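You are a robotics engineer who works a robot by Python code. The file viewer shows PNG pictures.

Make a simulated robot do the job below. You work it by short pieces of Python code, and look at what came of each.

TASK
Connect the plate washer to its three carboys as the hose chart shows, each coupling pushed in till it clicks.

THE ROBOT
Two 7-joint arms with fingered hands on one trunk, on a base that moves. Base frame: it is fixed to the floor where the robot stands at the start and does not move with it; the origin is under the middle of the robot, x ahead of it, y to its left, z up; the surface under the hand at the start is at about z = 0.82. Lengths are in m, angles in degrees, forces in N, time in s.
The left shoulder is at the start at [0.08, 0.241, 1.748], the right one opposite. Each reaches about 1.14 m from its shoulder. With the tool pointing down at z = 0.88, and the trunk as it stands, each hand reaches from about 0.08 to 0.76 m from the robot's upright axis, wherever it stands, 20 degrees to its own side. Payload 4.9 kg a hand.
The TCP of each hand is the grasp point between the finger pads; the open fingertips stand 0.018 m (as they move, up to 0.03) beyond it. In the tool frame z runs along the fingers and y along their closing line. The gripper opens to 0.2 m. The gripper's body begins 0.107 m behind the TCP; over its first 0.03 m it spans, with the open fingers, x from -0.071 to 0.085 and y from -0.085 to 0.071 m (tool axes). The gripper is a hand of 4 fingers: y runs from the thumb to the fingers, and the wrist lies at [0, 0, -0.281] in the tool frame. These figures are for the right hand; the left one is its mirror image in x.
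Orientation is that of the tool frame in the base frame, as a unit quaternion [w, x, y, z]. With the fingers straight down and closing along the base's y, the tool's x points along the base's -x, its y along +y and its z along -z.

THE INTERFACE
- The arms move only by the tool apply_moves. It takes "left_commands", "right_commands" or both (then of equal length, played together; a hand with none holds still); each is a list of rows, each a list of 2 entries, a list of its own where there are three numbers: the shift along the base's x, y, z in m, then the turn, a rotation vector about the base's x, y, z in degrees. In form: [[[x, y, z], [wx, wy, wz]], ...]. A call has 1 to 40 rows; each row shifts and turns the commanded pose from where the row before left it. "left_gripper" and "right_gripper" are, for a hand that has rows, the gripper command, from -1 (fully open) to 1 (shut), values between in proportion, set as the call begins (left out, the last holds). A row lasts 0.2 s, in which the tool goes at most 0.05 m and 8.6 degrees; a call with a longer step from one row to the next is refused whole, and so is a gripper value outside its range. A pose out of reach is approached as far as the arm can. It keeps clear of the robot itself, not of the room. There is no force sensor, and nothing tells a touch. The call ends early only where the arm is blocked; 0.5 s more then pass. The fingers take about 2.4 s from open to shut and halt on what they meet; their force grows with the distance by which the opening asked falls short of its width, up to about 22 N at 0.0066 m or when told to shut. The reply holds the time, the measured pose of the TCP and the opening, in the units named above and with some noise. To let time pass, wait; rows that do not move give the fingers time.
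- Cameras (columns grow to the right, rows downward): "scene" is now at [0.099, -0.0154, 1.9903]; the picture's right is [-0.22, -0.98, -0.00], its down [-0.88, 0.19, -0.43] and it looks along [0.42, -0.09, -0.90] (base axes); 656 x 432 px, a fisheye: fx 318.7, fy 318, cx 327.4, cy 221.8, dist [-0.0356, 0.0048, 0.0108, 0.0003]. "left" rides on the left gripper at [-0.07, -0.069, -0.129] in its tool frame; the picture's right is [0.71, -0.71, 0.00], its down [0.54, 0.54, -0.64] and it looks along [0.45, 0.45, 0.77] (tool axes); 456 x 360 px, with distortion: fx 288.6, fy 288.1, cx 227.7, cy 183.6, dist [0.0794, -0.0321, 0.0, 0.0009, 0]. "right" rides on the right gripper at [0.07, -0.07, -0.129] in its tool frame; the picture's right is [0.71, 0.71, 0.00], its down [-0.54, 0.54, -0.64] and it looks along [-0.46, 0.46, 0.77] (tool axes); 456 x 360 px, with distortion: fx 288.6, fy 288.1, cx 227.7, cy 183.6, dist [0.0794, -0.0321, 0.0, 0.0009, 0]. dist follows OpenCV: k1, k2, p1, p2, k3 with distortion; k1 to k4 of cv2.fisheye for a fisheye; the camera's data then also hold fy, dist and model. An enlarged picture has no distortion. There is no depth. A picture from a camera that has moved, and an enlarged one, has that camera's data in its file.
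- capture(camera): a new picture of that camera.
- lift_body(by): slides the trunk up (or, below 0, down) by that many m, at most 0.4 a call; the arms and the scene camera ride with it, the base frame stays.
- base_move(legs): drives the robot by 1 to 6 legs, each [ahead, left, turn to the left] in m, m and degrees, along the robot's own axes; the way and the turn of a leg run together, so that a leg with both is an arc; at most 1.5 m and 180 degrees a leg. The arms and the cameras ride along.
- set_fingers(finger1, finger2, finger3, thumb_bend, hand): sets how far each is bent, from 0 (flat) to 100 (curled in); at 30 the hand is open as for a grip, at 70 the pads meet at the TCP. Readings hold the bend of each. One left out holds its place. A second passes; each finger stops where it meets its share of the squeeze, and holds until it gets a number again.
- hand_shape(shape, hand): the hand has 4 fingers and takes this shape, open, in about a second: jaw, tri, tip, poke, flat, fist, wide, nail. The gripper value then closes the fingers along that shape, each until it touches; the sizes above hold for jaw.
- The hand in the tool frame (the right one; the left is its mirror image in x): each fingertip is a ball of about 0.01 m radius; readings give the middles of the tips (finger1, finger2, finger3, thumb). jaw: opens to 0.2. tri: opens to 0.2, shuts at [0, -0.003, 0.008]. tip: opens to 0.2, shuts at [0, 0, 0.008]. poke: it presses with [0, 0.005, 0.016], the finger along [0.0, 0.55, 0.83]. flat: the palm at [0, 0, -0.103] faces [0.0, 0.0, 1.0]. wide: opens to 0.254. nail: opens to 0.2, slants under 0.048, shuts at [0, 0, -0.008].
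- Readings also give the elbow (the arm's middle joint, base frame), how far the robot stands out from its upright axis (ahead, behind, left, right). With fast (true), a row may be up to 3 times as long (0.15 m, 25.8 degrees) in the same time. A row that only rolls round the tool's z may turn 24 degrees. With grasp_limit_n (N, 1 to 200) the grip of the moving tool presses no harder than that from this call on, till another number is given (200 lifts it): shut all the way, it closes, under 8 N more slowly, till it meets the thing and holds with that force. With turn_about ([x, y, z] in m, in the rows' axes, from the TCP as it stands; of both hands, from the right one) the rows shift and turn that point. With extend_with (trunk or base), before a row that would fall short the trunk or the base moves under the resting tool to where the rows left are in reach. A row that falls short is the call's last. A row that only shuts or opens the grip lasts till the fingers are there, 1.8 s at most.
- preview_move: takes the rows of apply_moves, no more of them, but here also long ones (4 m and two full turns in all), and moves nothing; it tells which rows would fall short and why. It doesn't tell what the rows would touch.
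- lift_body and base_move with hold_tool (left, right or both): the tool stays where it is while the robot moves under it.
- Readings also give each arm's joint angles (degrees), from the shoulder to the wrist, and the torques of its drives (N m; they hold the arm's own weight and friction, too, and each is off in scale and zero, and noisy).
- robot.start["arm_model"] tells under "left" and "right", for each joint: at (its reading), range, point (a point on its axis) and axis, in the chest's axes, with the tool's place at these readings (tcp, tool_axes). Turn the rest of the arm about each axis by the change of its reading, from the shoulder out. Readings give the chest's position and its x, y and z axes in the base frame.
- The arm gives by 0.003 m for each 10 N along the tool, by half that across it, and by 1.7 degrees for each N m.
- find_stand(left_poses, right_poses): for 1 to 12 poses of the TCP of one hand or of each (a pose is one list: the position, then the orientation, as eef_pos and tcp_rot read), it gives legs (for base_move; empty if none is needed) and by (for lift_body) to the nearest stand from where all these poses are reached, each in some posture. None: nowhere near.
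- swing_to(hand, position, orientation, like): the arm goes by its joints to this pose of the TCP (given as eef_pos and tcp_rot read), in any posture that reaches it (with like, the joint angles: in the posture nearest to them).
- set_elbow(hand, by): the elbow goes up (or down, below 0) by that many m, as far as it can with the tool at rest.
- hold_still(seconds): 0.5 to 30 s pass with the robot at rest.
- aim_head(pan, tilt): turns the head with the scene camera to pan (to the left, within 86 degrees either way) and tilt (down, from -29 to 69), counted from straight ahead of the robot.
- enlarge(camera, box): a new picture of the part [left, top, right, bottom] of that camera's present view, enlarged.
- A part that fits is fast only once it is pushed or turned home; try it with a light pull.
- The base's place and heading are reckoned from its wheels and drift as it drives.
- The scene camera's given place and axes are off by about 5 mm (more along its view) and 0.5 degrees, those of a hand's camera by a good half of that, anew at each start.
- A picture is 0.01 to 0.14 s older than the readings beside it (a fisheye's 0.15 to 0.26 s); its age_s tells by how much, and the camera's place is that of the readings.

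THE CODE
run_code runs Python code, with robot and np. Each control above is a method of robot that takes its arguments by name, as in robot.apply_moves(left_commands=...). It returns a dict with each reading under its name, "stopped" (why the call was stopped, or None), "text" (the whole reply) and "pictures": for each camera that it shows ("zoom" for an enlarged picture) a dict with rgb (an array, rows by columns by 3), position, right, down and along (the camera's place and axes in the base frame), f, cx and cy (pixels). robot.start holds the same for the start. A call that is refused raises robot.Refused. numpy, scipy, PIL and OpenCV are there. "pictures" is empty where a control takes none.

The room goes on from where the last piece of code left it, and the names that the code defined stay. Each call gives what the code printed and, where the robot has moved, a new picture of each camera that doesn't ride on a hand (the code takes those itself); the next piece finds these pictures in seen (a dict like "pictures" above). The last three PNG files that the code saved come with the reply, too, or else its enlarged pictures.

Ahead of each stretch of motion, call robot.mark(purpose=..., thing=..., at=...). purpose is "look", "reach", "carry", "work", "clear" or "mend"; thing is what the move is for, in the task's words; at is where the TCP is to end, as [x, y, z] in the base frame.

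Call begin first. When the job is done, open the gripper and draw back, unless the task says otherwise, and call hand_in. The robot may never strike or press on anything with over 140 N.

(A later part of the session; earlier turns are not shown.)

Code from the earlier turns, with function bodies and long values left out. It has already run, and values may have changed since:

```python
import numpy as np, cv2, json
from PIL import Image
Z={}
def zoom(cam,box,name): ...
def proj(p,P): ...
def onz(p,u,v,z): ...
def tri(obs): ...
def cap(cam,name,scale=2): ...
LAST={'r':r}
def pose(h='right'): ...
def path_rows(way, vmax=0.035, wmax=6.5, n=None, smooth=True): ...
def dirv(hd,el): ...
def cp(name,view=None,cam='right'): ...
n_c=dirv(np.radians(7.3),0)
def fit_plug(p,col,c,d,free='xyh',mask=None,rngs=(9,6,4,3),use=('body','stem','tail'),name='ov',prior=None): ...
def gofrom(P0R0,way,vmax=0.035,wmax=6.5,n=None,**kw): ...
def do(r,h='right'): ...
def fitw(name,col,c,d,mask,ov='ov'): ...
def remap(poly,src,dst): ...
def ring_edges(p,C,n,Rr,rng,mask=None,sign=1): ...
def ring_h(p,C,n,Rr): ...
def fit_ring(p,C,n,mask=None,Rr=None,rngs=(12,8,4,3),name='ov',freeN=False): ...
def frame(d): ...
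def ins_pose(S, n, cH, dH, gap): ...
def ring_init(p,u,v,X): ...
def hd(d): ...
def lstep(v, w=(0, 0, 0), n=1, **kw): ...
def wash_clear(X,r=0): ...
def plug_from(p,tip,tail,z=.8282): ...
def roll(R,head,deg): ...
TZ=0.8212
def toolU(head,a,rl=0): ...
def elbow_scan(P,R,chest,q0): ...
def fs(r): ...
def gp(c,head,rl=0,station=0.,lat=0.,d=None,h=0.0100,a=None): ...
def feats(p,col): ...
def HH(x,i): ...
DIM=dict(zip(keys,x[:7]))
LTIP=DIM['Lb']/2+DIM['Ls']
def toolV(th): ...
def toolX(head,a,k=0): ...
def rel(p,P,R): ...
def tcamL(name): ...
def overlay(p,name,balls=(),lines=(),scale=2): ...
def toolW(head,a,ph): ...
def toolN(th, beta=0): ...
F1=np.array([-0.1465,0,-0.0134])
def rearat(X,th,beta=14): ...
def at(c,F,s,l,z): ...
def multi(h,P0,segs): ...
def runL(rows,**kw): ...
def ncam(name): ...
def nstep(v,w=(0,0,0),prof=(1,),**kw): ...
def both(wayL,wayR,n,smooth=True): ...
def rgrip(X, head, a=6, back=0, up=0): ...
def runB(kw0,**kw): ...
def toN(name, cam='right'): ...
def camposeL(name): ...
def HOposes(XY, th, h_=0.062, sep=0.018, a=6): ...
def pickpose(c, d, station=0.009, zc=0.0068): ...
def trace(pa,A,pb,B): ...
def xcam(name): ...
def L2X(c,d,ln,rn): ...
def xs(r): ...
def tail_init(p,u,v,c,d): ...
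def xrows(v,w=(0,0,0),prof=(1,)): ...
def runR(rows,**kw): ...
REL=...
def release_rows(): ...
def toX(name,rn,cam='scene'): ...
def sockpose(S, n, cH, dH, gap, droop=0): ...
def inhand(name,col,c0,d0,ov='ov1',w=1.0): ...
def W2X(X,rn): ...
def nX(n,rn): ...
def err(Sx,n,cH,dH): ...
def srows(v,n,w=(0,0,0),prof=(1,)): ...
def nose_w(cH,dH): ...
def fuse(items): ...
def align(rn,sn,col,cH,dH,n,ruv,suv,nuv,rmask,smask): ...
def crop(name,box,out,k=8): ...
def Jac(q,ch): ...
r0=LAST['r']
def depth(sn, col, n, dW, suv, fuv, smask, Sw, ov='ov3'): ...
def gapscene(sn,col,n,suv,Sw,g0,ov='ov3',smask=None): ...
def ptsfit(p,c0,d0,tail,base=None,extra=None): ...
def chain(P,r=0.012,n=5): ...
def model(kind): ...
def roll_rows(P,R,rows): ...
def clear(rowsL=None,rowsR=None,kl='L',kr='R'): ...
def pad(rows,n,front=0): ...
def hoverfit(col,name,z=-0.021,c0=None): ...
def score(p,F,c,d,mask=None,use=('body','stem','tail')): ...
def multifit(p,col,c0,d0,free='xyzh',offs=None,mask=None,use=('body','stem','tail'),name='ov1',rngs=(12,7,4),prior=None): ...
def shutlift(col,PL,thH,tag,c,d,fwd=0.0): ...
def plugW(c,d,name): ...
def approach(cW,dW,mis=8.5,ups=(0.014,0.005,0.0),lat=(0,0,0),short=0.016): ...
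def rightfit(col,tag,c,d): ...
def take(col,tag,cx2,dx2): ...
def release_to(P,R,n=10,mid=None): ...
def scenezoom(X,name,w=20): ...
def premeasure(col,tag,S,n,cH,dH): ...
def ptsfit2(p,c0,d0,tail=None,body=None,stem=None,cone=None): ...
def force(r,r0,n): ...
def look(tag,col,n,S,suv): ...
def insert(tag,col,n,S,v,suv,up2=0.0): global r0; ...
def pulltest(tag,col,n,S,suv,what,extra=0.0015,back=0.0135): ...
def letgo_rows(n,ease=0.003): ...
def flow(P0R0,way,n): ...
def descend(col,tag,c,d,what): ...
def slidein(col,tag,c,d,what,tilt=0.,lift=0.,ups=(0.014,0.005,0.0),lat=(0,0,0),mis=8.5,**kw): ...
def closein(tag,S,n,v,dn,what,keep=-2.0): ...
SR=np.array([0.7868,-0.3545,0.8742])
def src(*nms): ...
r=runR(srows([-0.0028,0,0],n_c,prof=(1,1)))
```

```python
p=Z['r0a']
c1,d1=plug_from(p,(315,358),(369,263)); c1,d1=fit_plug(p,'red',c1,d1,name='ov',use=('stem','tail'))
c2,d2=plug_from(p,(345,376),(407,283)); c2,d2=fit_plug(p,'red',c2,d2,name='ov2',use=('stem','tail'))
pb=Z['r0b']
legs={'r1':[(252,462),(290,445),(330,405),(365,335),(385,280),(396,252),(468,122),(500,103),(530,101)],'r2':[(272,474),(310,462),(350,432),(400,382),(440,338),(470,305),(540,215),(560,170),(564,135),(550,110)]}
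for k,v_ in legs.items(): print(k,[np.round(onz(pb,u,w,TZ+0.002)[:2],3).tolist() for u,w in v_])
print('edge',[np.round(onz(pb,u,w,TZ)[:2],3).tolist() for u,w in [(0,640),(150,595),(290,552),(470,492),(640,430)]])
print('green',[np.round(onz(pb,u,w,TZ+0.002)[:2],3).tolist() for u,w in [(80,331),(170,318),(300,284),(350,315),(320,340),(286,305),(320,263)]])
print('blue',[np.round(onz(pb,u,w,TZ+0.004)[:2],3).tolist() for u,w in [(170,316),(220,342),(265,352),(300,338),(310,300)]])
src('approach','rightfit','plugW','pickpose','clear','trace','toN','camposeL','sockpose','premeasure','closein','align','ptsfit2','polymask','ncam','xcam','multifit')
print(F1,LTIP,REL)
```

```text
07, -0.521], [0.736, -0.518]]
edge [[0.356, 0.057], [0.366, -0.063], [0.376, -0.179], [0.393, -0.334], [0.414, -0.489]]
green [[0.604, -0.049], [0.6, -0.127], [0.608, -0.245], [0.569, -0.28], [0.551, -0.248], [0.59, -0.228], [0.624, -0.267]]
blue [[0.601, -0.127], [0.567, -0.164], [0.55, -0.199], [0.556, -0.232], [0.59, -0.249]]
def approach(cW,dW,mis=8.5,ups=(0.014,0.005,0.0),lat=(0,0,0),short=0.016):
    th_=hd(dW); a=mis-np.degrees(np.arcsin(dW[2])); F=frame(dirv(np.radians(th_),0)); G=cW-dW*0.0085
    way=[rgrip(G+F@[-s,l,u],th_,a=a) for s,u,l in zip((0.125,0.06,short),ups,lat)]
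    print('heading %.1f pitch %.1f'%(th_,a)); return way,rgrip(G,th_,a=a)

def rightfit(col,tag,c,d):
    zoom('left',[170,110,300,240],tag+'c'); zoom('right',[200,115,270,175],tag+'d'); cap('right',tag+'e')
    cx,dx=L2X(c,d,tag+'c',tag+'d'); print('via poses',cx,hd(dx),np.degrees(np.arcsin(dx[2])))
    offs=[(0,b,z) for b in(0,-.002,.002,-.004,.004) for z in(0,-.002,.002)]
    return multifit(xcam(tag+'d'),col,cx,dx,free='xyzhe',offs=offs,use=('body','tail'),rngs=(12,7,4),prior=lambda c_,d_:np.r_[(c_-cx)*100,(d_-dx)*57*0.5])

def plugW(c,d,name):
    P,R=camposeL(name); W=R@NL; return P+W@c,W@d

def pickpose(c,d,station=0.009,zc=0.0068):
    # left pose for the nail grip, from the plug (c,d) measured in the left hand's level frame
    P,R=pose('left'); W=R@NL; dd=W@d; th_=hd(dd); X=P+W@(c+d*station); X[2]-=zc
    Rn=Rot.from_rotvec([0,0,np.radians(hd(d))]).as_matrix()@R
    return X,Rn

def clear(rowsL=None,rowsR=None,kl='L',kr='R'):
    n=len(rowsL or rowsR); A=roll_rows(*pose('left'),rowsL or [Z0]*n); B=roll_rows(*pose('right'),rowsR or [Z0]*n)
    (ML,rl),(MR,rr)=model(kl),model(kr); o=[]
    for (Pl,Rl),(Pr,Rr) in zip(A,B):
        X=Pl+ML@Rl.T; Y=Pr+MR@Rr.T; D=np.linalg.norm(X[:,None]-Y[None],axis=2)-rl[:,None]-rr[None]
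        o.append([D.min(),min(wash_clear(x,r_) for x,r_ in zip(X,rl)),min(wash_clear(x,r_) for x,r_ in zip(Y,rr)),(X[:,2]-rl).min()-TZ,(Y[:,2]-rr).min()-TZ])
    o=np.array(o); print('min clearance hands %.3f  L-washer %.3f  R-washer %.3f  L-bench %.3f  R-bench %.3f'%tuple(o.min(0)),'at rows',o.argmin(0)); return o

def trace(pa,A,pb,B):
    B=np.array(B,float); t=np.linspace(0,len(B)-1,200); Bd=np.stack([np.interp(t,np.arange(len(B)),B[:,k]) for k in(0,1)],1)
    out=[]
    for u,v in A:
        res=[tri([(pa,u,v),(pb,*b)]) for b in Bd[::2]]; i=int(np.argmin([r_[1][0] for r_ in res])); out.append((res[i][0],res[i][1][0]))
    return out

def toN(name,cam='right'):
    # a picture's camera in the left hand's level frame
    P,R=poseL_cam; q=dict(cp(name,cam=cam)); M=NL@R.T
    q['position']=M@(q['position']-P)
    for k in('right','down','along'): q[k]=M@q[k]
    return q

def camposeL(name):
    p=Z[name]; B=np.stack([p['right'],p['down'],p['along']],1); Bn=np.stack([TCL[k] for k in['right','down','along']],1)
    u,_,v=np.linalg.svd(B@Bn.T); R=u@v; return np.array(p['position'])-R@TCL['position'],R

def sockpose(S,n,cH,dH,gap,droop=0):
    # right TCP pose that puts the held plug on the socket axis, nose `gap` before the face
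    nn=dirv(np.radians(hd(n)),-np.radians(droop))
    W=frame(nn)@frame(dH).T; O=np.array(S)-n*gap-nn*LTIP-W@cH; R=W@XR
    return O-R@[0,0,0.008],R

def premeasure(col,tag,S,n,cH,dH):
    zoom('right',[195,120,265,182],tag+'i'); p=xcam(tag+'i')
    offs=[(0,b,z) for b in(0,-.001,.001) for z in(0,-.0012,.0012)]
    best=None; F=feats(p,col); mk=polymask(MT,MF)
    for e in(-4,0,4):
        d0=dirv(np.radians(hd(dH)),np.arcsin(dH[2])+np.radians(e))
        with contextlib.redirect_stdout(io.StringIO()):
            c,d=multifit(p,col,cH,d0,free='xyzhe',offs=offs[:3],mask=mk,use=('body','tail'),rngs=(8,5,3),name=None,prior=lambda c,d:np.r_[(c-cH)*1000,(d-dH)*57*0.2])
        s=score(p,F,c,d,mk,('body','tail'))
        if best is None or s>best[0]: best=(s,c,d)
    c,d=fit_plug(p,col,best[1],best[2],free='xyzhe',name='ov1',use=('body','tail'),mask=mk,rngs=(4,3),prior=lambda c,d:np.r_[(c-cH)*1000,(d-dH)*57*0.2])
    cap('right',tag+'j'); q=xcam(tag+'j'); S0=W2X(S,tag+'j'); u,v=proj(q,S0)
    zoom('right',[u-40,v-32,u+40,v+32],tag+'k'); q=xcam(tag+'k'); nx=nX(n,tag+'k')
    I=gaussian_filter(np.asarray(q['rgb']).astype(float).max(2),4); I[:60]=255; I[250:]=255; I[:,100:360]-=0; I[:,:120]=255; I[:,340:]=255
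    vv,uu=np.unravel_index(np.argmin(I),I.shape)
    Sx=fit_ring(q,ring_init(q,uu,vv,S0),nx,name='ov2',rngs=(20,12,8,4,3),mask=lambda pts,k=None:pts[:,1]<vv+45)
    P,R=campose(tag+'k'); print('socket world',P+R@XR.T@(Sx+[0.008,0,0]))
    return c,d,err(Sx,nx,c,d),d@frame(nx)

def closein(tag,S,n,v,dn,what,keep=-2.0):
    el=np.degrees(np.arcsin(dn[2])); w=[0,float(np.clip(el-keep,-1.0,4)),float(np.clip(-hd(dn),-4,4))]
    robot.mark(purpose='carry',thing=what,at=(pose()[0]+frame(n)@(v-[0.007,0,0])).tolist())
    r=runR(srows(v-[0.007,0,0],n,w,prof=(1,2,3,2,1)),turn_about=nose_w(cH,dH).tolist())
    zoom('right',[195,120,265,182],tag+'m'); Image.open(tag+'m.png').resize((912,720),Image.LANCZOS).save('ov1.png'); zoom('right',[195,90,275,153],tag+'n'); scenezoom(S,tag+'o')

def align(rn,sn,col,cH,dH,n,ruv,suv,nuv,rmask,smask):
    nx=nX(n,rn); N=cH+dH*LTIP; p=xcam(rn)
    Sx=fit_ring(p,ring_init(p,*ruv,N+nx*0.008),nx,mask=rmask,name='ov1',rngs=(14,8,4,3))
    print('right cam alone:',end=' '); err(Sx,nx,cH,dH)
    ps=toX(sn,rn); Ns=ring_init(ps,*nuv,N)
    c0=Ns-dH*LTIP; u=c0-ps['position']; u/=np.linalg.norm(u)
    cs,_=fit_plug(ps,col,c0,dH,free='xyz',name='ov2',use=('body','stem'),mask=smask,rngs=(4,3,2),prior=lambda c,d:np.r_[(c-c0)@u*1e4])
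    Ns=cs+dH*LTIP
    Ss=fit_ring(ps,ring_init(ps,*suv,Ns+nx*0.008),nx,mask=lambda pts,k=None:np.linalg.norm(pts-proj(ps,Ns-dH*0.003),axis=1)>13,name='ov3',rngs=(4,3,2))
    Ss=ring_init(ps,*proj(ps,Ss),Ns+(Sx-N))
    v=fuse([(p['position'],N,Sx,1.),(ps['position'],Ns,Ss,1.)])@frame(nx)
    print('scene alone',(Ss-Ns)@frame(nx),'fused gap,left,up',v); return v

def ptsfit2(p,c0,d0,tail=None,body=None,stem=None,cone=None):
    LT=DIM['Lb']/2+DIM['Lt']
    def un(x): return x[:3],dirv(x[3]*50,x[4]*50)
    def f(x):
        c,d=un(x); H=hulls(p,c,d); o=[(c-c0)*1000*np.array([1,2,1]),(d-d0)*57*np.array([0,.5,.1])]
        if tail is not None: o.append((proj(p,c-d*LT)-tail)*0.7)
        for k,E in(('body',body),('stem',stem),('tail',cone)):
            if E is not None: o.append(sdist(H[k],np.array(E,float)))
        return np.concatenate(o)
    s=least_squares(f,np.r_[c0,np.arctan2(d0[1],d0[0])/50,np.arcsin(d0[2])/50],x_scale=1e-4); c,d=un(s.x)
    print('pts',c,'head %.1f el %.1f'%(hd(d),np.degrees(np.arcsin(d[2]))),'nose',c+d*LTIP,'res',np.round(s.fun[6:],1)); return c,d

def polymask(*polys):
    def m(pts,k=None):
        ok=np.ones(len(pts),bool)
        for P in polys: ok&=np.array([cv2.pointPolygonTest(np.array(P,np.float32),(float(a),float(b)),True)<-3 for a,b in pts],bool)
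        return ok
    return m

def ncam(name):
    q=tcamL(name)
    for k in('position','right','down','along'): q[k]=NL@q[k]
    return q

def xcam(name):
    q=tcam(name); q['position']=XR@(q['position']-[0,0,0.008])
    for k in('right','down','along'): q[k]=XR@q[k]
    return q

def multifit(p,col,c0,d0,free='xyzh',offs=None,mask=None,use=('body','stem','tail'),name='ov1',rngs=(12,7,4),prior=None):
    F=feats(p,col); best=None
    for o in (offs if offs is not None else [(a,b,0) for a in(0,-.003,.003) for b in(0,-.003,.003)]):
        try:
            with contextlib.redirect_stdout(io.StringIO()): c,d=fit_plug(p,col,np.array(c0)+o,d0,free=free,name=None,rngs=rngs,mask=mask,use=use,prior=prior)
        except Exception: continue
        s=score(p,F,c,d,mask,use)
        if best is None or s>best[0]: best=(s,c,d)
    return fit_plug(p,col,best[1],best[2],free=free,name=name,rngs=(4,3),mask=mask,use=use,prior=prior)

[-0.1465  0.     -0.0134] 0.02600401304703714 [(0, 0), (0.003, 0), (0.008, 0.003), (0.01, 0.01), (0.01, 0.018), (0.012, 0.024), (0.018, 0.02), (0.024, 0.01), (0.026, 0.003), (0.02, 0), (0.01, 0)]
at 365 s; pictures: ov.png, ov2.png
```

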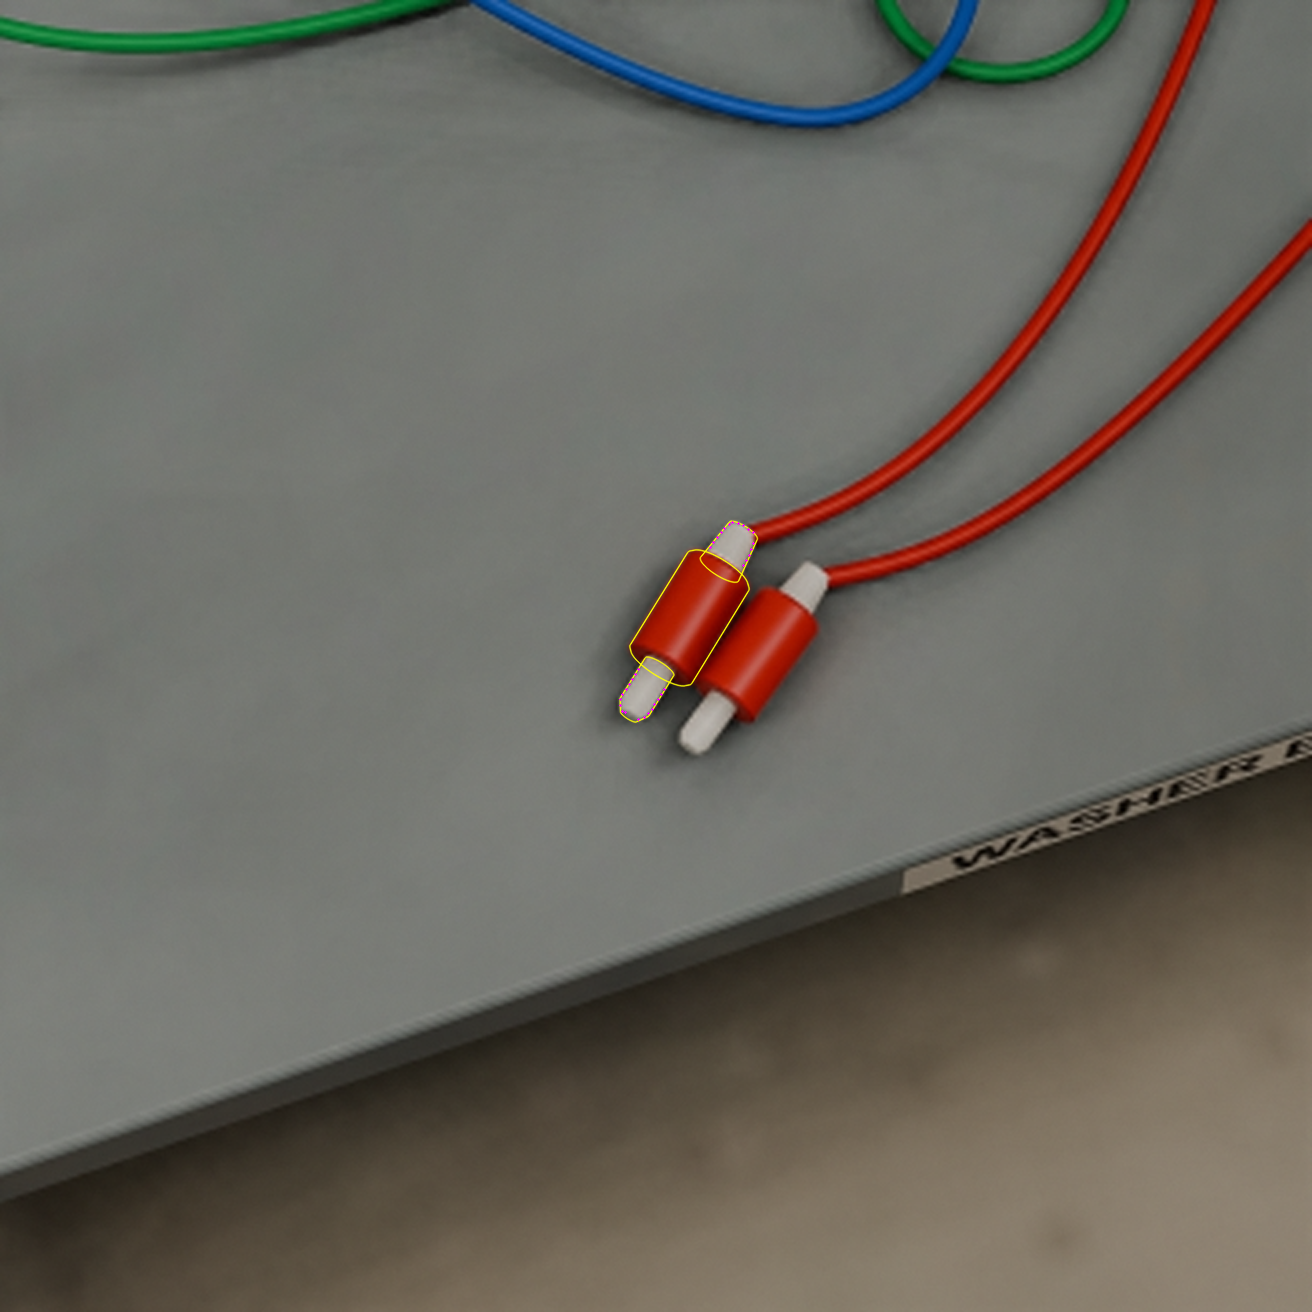

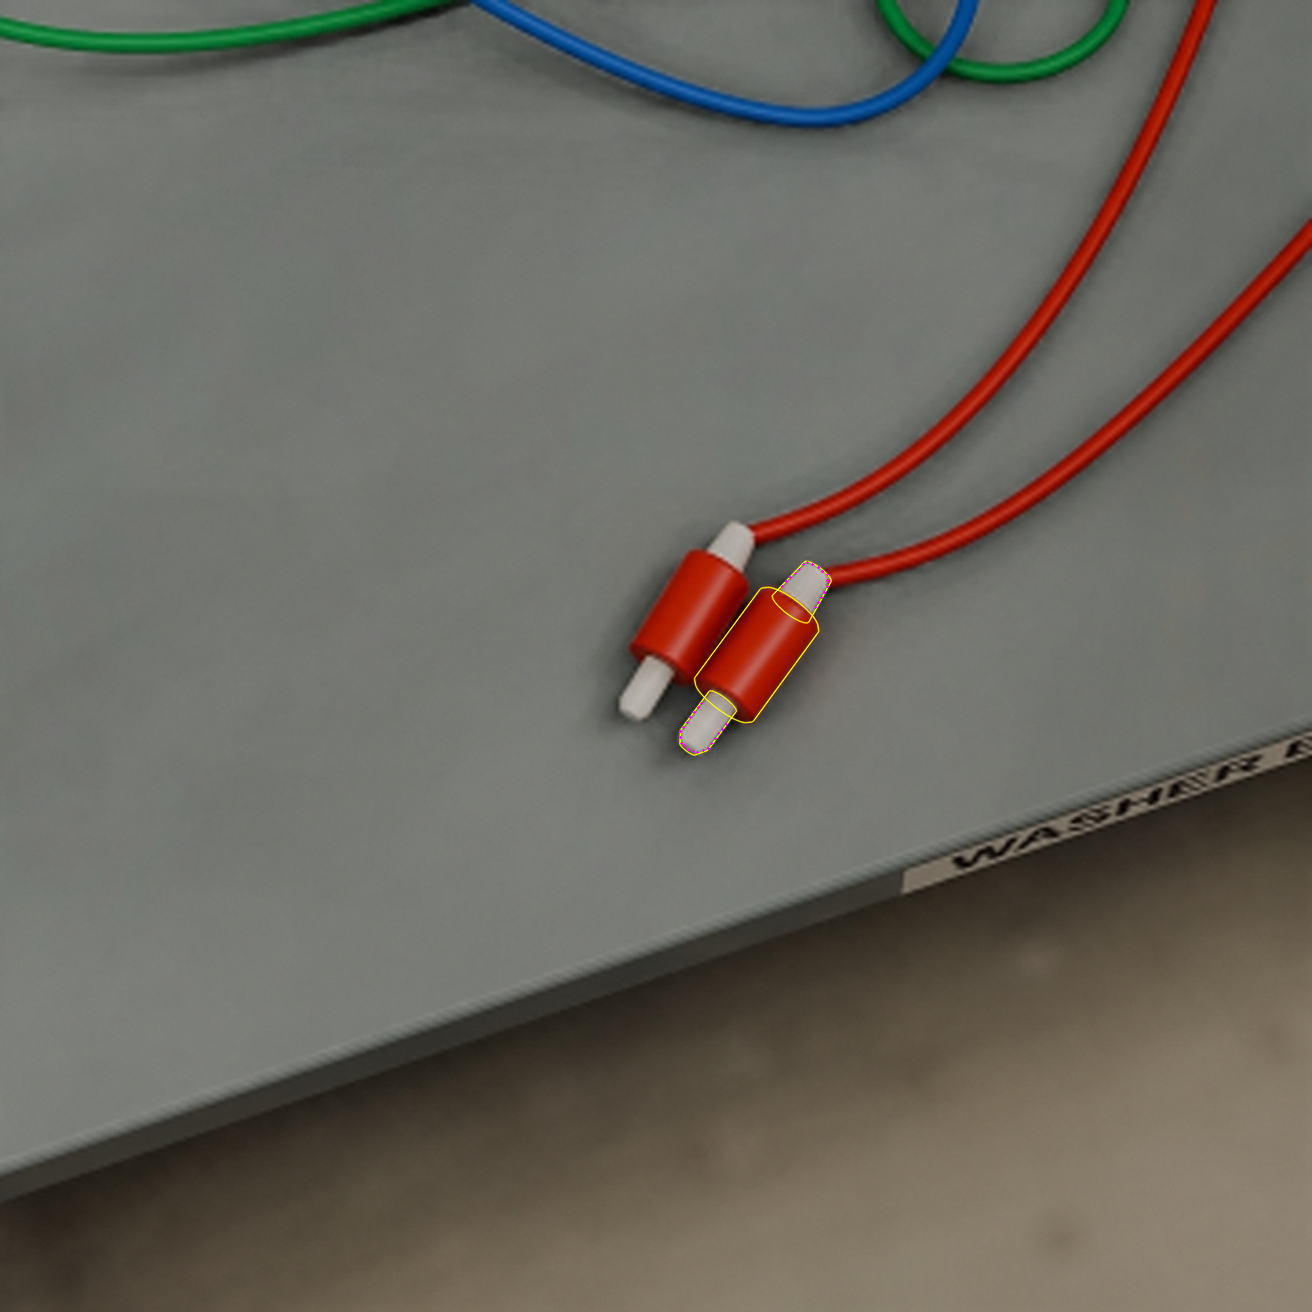

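```python
print(c1,hd(d1),c2,hd(d2),DIM)
for k,v_ in legs.items(): print(k,[np.round(onz(pb,u,w,TZ+0.002)[:2],3).tolist() for u,w in v_])
r=LAST['r']; print({k:r[k] for k in r if k.startswith('left')})
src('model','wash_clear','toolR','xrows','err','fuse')
```

```text
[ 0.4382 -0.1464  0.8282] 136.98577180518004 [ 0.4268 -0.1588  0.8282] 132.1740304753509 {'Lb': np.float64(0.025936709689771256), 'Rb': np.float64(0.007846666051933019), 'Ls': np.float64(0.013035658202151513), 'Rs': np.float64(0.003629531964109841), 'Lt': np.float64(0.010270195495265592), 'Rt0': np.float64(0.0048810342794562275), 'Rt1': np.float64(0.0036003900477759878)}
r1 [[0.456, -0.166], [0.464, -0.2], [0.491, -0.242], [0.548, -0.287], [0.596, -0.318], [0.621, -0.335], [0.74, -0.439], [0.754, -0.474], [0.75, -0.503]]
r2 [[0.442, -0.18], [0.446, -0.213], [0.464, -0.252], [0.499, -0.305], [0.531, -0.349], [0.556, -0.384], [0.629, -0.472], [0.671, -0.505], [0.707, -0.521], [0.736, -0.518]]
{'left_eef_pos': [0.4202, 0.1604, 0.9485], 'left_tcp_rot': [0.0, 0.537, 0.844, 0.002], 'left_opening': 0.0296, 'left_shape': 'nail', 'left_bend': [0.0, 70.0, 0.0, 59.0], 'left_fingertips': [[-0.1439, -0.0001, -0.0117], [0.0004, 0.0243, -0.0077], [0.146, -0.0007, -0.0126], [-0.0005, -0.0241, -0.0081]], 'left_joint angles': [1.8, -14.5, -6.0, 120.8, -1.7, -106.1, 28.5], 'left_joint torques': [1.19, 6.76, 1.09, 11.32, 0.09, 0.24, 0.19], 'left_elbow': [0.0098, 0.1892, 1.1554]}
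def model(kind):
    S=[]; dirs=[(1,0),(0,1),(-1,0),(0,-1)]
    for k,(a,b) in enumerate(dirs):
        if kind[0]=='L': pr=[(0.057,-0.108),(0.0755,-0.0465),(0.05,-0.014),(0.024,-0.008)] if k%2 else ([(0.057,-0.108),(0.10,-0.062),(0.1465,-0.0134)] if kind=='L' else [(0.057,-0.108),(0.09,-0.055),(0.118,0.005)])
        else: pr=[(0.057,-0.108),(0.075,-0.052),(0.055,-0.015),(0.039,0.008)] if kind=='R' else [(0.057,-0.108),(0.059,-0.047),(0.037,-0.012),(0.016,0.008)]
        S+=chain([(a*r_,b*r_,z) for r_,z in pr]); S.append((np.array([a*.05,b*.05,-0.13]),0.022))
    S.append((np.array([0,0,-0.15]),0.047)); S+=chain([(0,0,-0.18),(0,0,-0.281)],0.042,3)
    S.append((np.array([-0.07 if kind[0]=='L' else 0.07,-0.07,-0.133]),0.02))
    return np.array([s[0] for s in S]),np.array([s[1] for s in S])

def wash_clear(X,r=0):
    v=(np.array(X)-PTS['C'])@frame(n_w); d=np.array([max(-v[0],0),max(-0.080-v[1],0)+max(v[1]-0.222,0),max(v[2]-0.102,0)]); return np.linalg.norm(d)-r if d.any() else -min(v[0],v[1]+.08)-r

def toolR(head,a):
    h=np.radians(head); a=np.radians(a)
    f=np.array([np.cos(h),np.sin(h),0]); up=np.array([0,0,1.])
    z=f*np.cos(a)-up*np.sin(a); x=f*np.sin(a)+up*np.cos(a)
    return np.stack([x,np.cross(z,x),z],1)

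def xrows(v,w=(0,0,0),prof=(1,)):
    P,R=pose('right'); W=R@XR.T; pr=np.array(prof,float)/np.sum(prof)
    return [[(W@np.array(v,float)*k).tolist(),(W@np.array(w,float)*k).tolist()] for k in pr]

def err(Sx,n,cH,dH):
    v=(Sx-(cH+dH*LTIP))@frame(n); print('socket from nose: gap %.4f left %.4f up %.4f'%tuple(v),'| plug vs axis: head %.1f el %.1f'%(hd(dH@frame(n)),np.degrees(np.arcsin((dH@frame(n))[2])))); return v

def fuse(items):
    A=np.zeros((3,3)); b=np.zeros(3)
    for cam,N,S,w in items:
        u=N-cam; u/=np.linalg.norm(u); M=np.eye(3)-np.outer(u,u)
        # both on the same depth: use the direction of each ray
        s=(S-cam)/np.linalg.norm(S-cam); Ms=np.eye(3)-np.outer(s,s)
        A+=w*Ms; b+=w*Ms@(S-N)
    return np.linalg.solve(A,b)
at 365 s; pictures: none, as the robot has not moved
```

```python
p=Z['r0a']
H1=np.array([onz(p,u,w,TZ+z)[:2] for u,w,z in [(378,267,.0068),(395,262,.0062),(415,254,.0052),(440,241,.004),(470,217,.003),(500,186,.002),(530,148,.002)]])
H2=np.array([onz(p,u,w,TZ+z)[:2] for u,w,z in [(415,289,.0068),(435,287,.0062),(455,282,.0052),(480,272,.004),(510,255,.003),(545,228,.002),(580,195,.002)]])
print(np.round(H1,4),np.round(H2,4),np.round(np.linalg.norm(H1-H2,axis=1),4))
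B0=np.array([0.4520,-0.1905,0]); 
PLh,Xg=HOposes((0.505,-0.135),88,h_=0.069)
SB_R=rgrip(Xg-dirv(np.radians(88),0)*0.17,88,a=11,up=0.04); print(SB_R[0])
rowsR=letgo_rows(n_c,ease=0.004); P1=roll_rows(*pose(),rowsR)[-1]
way=[(P1[0]-n_c*0.05+[0,0,0.055],toolX(14,11,3)),(np.array([0.58,-0.335,0.96]),toolX(52,11,3)),SB_R]
rowsR+=flow(P1,way,17)
hov=rearat([B0[0],B0[1],TZ+0.032],115)
rowsL=path_rows([pose('left'),(hov[0]+[0,0.03,0.035],toolN(115,12)),hov],n=13); rowsL=pad(rowsL,len(rowsR),len(rowsR)-len(rowsL))
o=clear(rowsL,rowsR,'L','R'); print(np.round(o[:,0],3)); print(robot.preview_move(left_commands=rowsL,right_commands=rowsR)['text'][:400])
print(hov[0], np.degrees(np.arcsin(pose()[1][2,2])))
```

```text
[[ 0.4536 -0.1651]
 [ 0.4545 -0.173 ]
 [ 0.4566 -0.1825]
 [ 0.4605 -0.1949]
 [ 0.469  -0.2107]
 [ 0.4809 -0.2275]
 [ 0.4959 -0.2452]] [[ 0.4402 -0.1786]
 [ 0.4394 -0.1874]
 [ 0.4401 -0.1966]
 [ 0.4427 -0.2086]
 [ 0.4478 -0.2236]
 [ 0.4572 -0.2421]
 [ 0.469  -0.2613]] [0.019  0.0209 0.0217 0.0225 0.0248 0.0279 0.0313]
[ 0.4982 -0.3307  0.9317]
min clearance hands 0.123  L-washer 0.165  R-washer 0.144  L-bench 0.020  R-bench 0.003 at rows [23 11  1 23  0]
[0.299 0.3   0.3   0.3   0.299 0.296 0.292 0.292 0.297 0.304 0.314 0.316
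 0.313 0.303 0.279 0.254 0.229 0.207 0.185 0.164 0.146 0.133 0.127 0.123]
every row is in reach
left fingertips at the last pose, as now bent (base frame): [[0.45, -0.188, 0.855], [0.413, -0.05, 0.885], [0.332, 0.067, 0.926], [0.37, -0.07, 0.885]]
right fingertips at the last pose, as now bent (base frame): [[0.484, -0.323, 0.94], [0.504, -0.323, 0.941], [0.504, -0.326, 0.92], [0.484, -0.326, 0.921]]
[ 0.3906 -0.0587  0.8756] -11.170714661558833
at 365 s; pictures: scene
```

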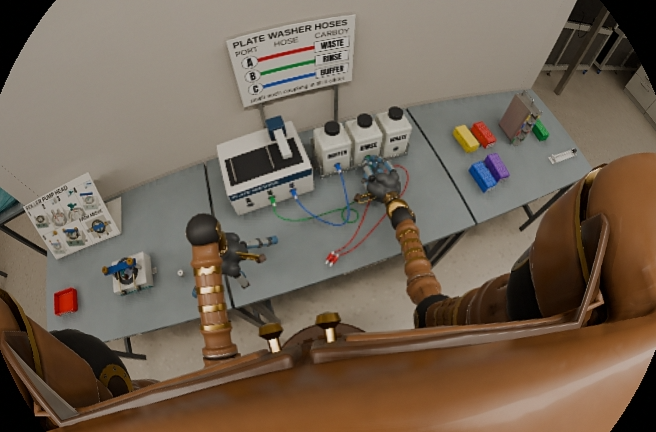

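```python
B0=np.array([0.4495,-0.189,0])
hov=rearat([B0[0],B0[1],TZ+0.030],115)
rowsL=path_rows([pose('left'),(hov[0]+[0,0.03,0.035],toolN(115,12)),hov],n=13); rowsL=pad(rowsL,len(rowsR),len(rowsR)-len(rowsL))
robot.mark(purpose='clear',thing='green coupling in RINSE let go; hands go on to the red hose',at=SB_R[0].tolist())
r=runB(dict(left_commands=rowsL,right_commands=rowsR),right_gripper=0.64)
scenezoom(np.array([0.45,-0.17,TZ]),'r0c',w=30); scenezoom(np.array([0.66,-0.36,TZ]),'r0d',w=110); cap('right','r0e')
```

```text
t 370.2 stopped None pos [0.3877, -0.0578, 0.8764] rot [-0.104, 0.534, 0.837, 0.065] bend [0.0, 70.0, 0.0, 59.0] open 0.0296
 tips [[-0.1439, -0.0001, -0.0117], [0.0004, 0.0243, -0.0077], [0.146, -0.0007, -0.0126], [-0.0005, -0.0241, -0.0081]]
 q [-12.5, 0.0, -30.5, 95.4, -5.4, -108.4, 66.9] tau [1.78, 13.05, 1.84, 11.48, -0.14, -0.07, 0.13] chest [0.0052, -0.0506, 1.5976]
t 370.2 stopped None pos [0.4935, -0.3319, 0.9323] rot [-0.237, 0.307, 0.707, 0.591] bend [63.0, 63.0, 63.0, 63.0] open 0.0369
 tips [[0.0275, -0.0002, 0.0081], [0.0002, 0.0283, 0.0076], [-0.0282, -0.0004, 0.0084], [0.0008, -0.0277, 0.0086]]
 q [62.3, 15.0, -35.1, 56.1, -103.2, 112.6, 106.6] tau [-0.23, 19.61, 1.18, 10.23, 1.65, 0.96, 0.19] chest [0.0052, -0.0506, 1.5976]
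at 370 s; pictures: scene, r0c.png, r0d.png, r0e.png
```

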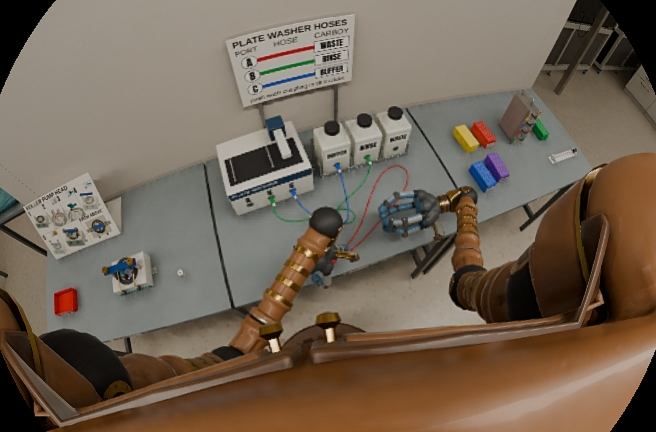

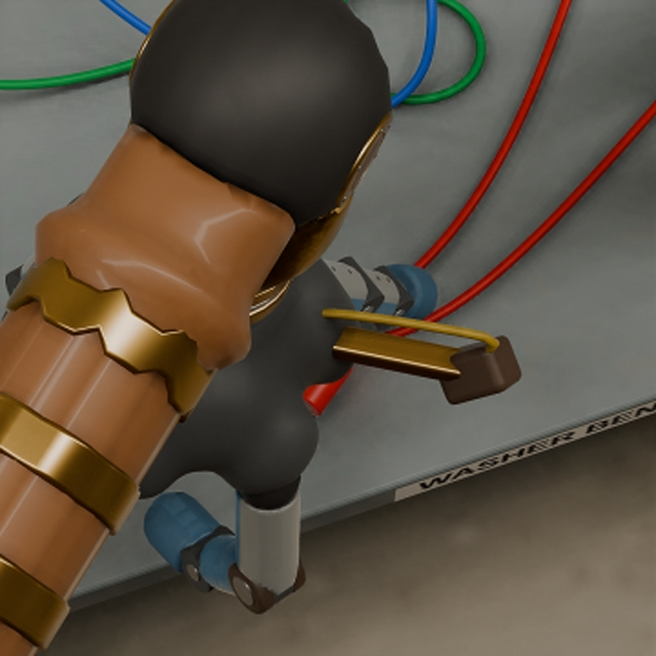

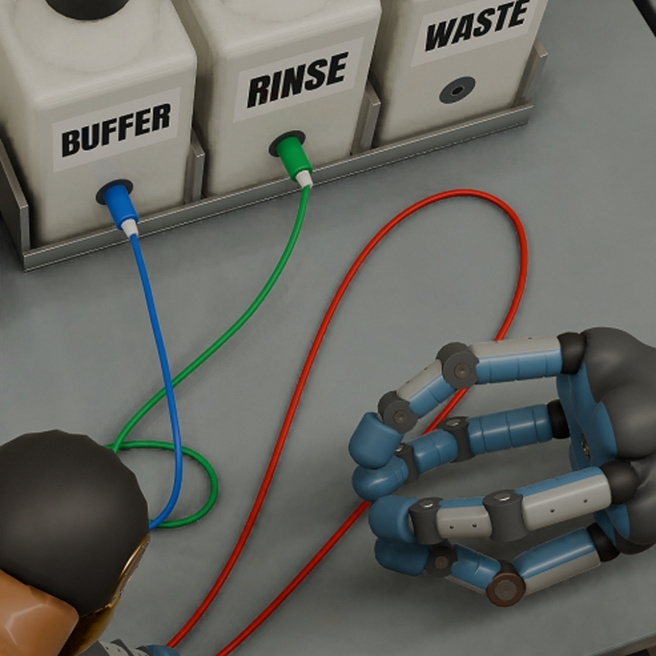

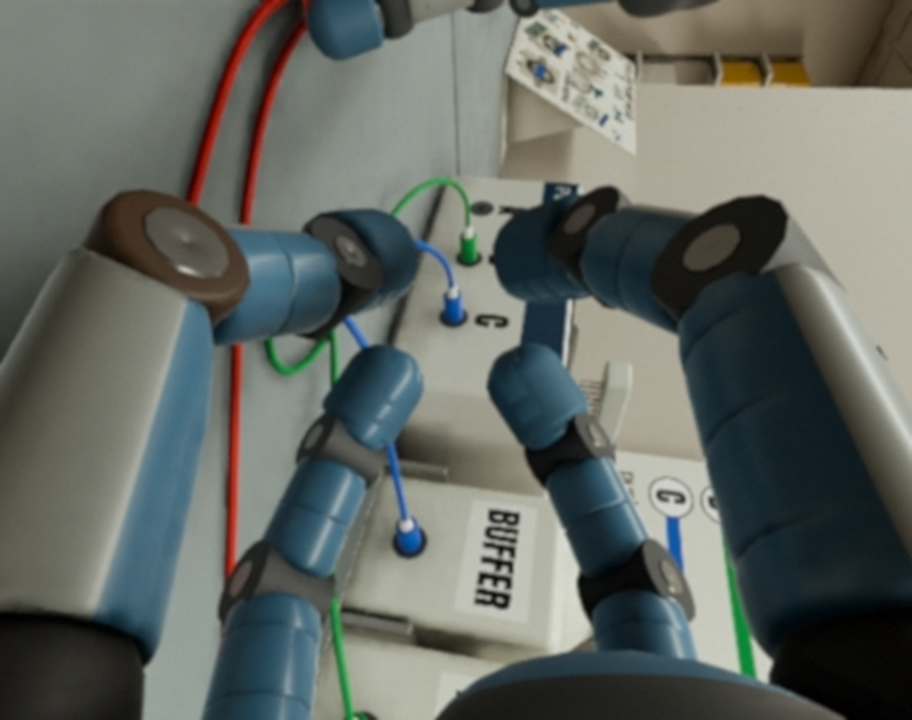

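```python
p=Z['r0c']; zoom('right',[110,0,210,70],'r0f')
P,R=pose('left'); tip=P+R@F1; print('model tip',tip,proj(p,tip),'radius px',np.linalg.norm(proj(p,tip+[0.01,0,0])-proj(p,tip)))
print('seen',onz(p,408,290,tip[2]))
im=Image.open('r0c.png').crop((330,220,490,380)).resize((960,960),Image.LANCZOS); from PIL import ImageDraw; D=ImageDraw.Draw(im)
def pp(X): u,v=proj(p,X); return ((u-330+.5)*6,(v-220+.5)*6)
u,v=pp(tip); rr=np.linalg.norm(proj(p,tip+[0.01,0,0])-proj(p,tip))*6; D.ellipse((u-rr,v-rr,u+rr,v+rr),outline='yellow')
for H in (H1,H2): D.line([pp(np.r_[x,TZ+z]) for x,z in zip(H,[.0068,.0062,.0052,.004,.003,.002,.002])],fill='cyan')
u,v=pp(np.r_[tip[:2],TZ+0.005]); D.ellipse((u-4,v-4,u+4,v+4),outline='magenta'); im.save('ov.png')
q=Z['r0f']; print(proj(q,tip), proj(q,np.r_[H1[3],TZ+.004]),proj(q,np.r_[H2[3],TZ+.004]))
```

```text
model tip [ 0.4489 -0.1896  0.8537] [380.1212 298.034 ] radius px 21.974324209813204
seen [ 0.45   -0.2022  0.8537]
[263.053   55.9469] [120.3269 126.5582] [65.5202 35.1867]
at 370 s; pictures: r0f.png, ov.png
```

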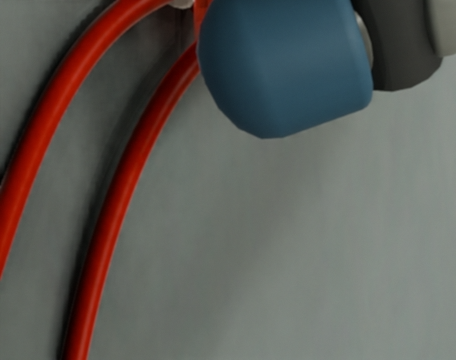

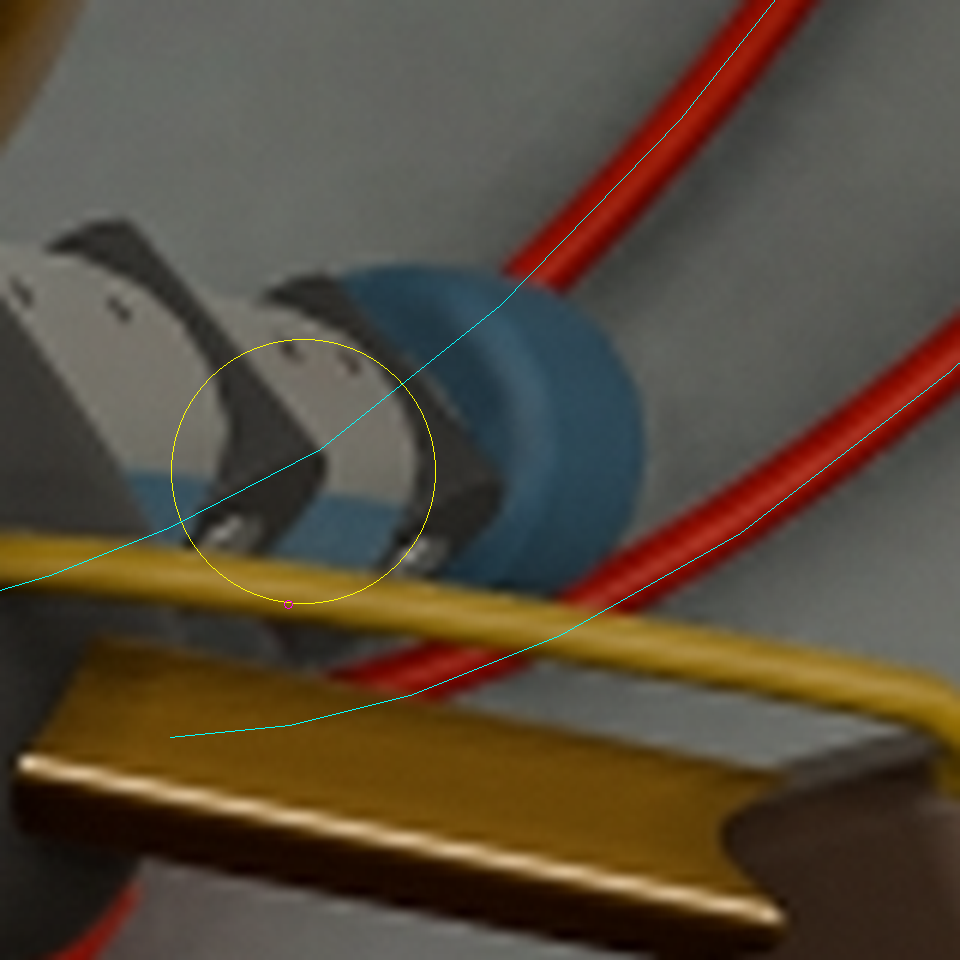

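```python
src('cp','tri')
pc=cp('r0c',cam='scene'); qc=cp('r0f',cam='right'); pa=cp('r0a',cam='scene')
print('tip',tip,'scene corrected',onz(pc,407,291,tip[2]),'tri',tri([(pc,407,291),(qc,270,62)]))
print('radius',72/qc['f']*np.linalg.norm(tip-qc['position']))
H1c=np.array([onz(pa,u,w,TZ+z)[:2] for u,w,z in [(378,267,.0068),(395,262,.0062),(415,254,.0052),(440,241,.004),(470,217,.003),(500,186,.002),(530,148,.002)]])
H2c=np.array([onz(pa,u,w,TZ+z)[:2] for u,w,z in [(415,289,.0068),(435,287,.0062),(455,282,.0052),(480,272,.004),(510,255,.003),(545,228,.002),(580,195,.002)]])
print(np.round(H1c,4),np.round(H2c,4))
for nm,(a_,b_) in dict(r1=([(440,241),(470,217),(500,186),(530,148)],[(200,45),(150,120),(110,220),(75,355)]),r2=([(455,282),(480,272),(510,255)],[(165,0),(120,15),(80,55),(35,130),(0,260)])).items():
    print(nm,[(np.round(x,4).tolist(),round(float(e),4)) for x,e in trace(pa,a_,qc,b_)])
```

```text
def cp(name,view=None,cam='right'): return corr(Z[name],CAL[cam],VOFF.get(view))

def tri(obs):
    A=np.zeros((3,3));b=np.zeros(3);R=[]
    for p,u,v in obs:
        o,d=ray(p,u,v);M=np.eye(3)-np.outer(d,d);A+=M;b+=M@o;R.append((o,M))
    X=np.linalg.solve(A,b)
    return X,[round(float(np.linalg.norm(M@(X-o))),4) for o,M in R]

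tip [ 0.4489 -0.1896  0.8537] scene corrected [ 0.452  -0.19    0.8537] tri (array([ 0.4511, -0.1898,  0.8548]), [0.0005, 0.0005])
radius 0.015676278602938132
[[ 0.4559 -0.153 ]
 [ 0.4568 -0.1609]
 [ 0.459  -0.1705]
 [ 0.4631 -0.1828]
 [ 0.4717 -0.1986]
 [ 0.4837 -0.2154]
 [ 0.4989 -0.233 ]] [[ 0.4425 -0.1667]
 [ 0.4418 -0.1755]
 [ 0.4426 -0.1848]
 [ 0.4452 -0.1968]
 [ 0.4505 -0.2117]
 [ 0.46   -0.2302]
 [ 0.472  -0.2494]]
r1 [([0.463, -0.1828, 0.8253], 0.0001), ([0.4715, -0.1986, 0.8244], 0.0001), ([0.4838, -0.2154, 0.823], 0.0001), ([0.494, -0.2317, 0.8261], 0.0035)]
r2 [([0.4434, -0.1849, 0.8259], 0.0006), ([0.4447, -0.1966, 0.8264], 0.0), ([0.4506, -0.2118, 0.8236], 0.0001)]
at 370 s; pictures: none, as the robot has not moved
```

```python
off=np.array([-0.002,0,0])
def T_(x,y,z,th): return rearat(np.array([x,y,TZ+z])+off,th)
w0=[T_(0.4545,-0.190,0.021,115),T_(0.4545,-0.189,0.0122,115)]
w1=[T_(0.4535,-0.176,0.0122,111),T_(0.4545,-0.160,0.0122,105),T_(0.4545,-0.144,0.0122,99),T_(0.4555,-0.127,0.0122,93)]
rows=path_rows([pose('left')]+w0,n=3,smooth=False)+path_rows([w0[-1]]+w1,n=9)
for P_,R_ in roll_rows(*pose('left'),rows): print(np.round(P_+R_@F1-[0,0,TZ],4))
o=clear(rows,None,'L','R'); t=robot.preview_move(left_commands=rows)['text']; print(t[:60])
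robot.mark(purpose='work',thing='red couplings: part them with a fingertip so one can be picked',at=w1[-1][0].tolist())
r=runL(rows)
scenezoom(np.array([0.46,-0.15,TZ]),'r0g',w=30); zoom('right',[130,0,230,70],'r0h')
```

```text
[ 0.4489 -0.1896  0.0325]
[ 0.4506 -0.1898  0.0271]
[ 0.4525 -0.1896  0.0179]
[ 0.4525 -0.189   0.0122]
[ 0.4529 -0.1845  0.0122]
[ 0.4525 -0.1781  0.0122]
[ 0.452  -0.1701  0.0122]
[ 0.4524 -0.1617  0.0122]
[ 0.4525 -0.1534  0.0122]
[ 0.4527 -0.145   0.0122]
[ 0.4524 -0.137   0.0122]
[ 0.4526 -0.1309  0.0122]
[ 0.4535 -0.127   0.0122]
min clearance hands 0.125  L-washer 0.150  R-washer 0.250  L-bench 0.000  R-bench 0.057 at rows [ 0 12  0  3  0]
every row is in reach
left fingertips at the last pose, as n
t 373.1 stopped None pos [0.4459, 0.0184, 0.8544] rot [-0.088, 0.683, 0.72, 0.085] bend [0.0, 70.0, 0.0, 59.0] open 0.0296
 tips [[-0.1439, -0.0001, -0.0117], [0.0004, 0.0243, -0.0077], [0.146, -0.0007, -0.0126], [-0.0005, -0.0241, -0.0081]]
 q [-7.9, -2.6, -24.4, 95.2, -12.7, -100.5, 34.0] tau [1.37, 13.83, 1.93, 10.99, -0.42, -0.06, 0.18] chest [0.0056, -0.0503, 1.5976]
at 373 s; pictures: scene, r0g.png, r0h.png
```

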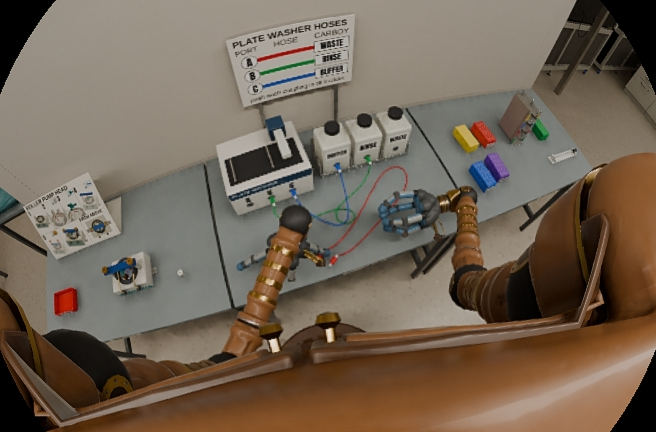

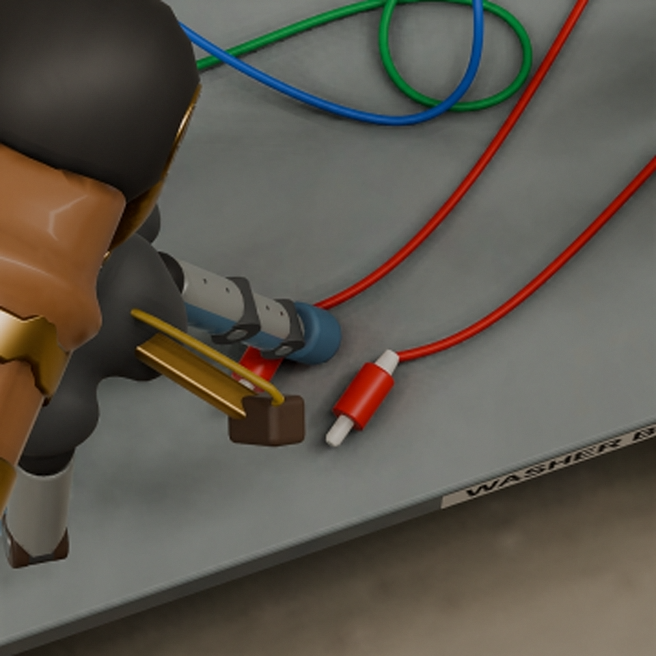

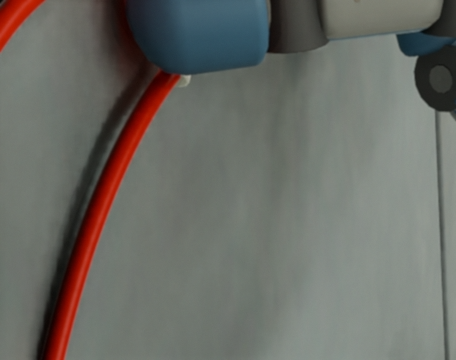

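```python
pc=cp('r0g',cam='scene'); qc=cp('r0h',cam='right')
crop('r0g',(210,280,370,420),'ov',12)
print('ball',onz(pc,312,334,TZ+0.0135),'model',pose('left')[0]+pose('left')[1]@F1)
print('stem/body',onz(pc,245,383,TZ+.0075),'body',onz(pc,260,362,TZ+.0075),'tail by right cam',onz(qc,181,78,TZ+0.0075))
print([np.round(onz(pc,u,w,TZ+z)[:2],4).tolist() for u,w,z in [(318,306,.0055),(350,291,.004),(400,255,.002),(450,200,.002),(500,135,.002),(540,78,.002),(583,0,.002)]])
c2,d2=plug_from(pc,(330,444),(392,352)); c2,d2=fit_plug(pc,'red',c2,d2,name=None)
print('curl',[np.round(onz(pc,u,w,TZ+.002)[:2],4).tolist() for u,w in [(450,108),(500,97),(527,60)]],'blue',[np.round(onz(pc,u,w,TZ+.003)[:2],4).tolist() for u,w in [(250,72),(330,110),(400,122),(450,103)]])
```

```text
ball [ 0.4562 -0.1281  0.8347] model [ 0.4536 -0.1268  0.8318]
stem/body [ 0.4424 -0.0953  0.8287] body [ 0.4505 -0.1036  0.8287] tail by right cam [ 0.4696 -0.1215  0.8287]
[[0.4714, -0.1339], [0.4759, -0.1494], [0.4888, -0.1752], [0.5101, -0.2033], [0.5368, -0.2332], [0.5611, -0.2583], [0.5965, -0.2881]]
fit [ 0.426  -0.1443  0.8282] head 133.7 el 0.0 med 0.25 n 85
curl [[0.555, -0.2139], [0.5556, -0.2378], [0.5715, -0.2546]] blue [[0.5921, -0.1273], [0.5652, -0.1595], [0.5525, -0.1897], [0.557, -0.2144]]
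at 373 s; pictures: ov.png
```

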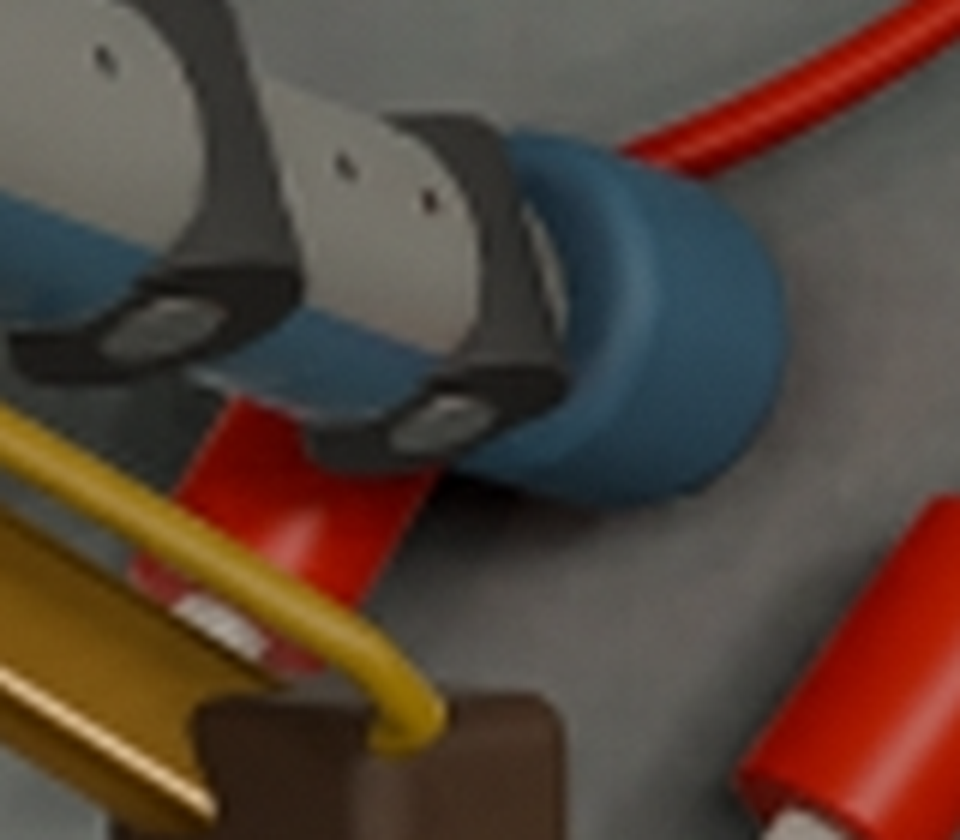

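```python
off=np.array([-0.0026,0.001,0])
w0=[T_(0.4435,-0.1255,0.0122,93),T_(0.4325,-0.1145,0.0122,93)]
w1=[T_(0.4420,-0.1085,0.0122,93),T_(0.4510,-0.1045,0.0122,93)]
rows=path_rows([pose('left')]+w0,n=3,smooth=False)+path_rows([w0[-1]]+w1,n=4)
robot.mark(purpose='work',thing='red coupling: turn it along its hose with a fingertip',at=w1[-1][0].tolist())
r=runL(rows)
scenezoom(np.array([0.46,-0.12,TZ]),'r0i',w=22); zoom('right',[130,0,230,70],'r0j'); print(pose('left')[0]+pose('left')[1]@F1)
```

```text
t 374.9 stopped None pos [0.4419, 0.0411, 0.8576] rot [-0.089, 0.682, 0.721, 0.084] bend [0.0, 70.0, 0.0, 59.0] open 0.0296
 tips [[-0.1439, -0.0001, -0.0117], [0.0004, 0.0243, -0.0077], [0.146, -0.0007, -0.0126], [-0.0005, -0.0241, -0.0081]]
 q [-6.7, -4.7, -22.4, 97.5, -13.8, -100.3, 30.7] tau [0.75, 11.12, 0.96, 11.39, -0.52, -0.09, 0.22] chest [0.0056, -0.0501, 1.5976]
[ 0.45  -0.104  0.835]
at 375 s; pictures: scene, r0i.png, r0j.png
```

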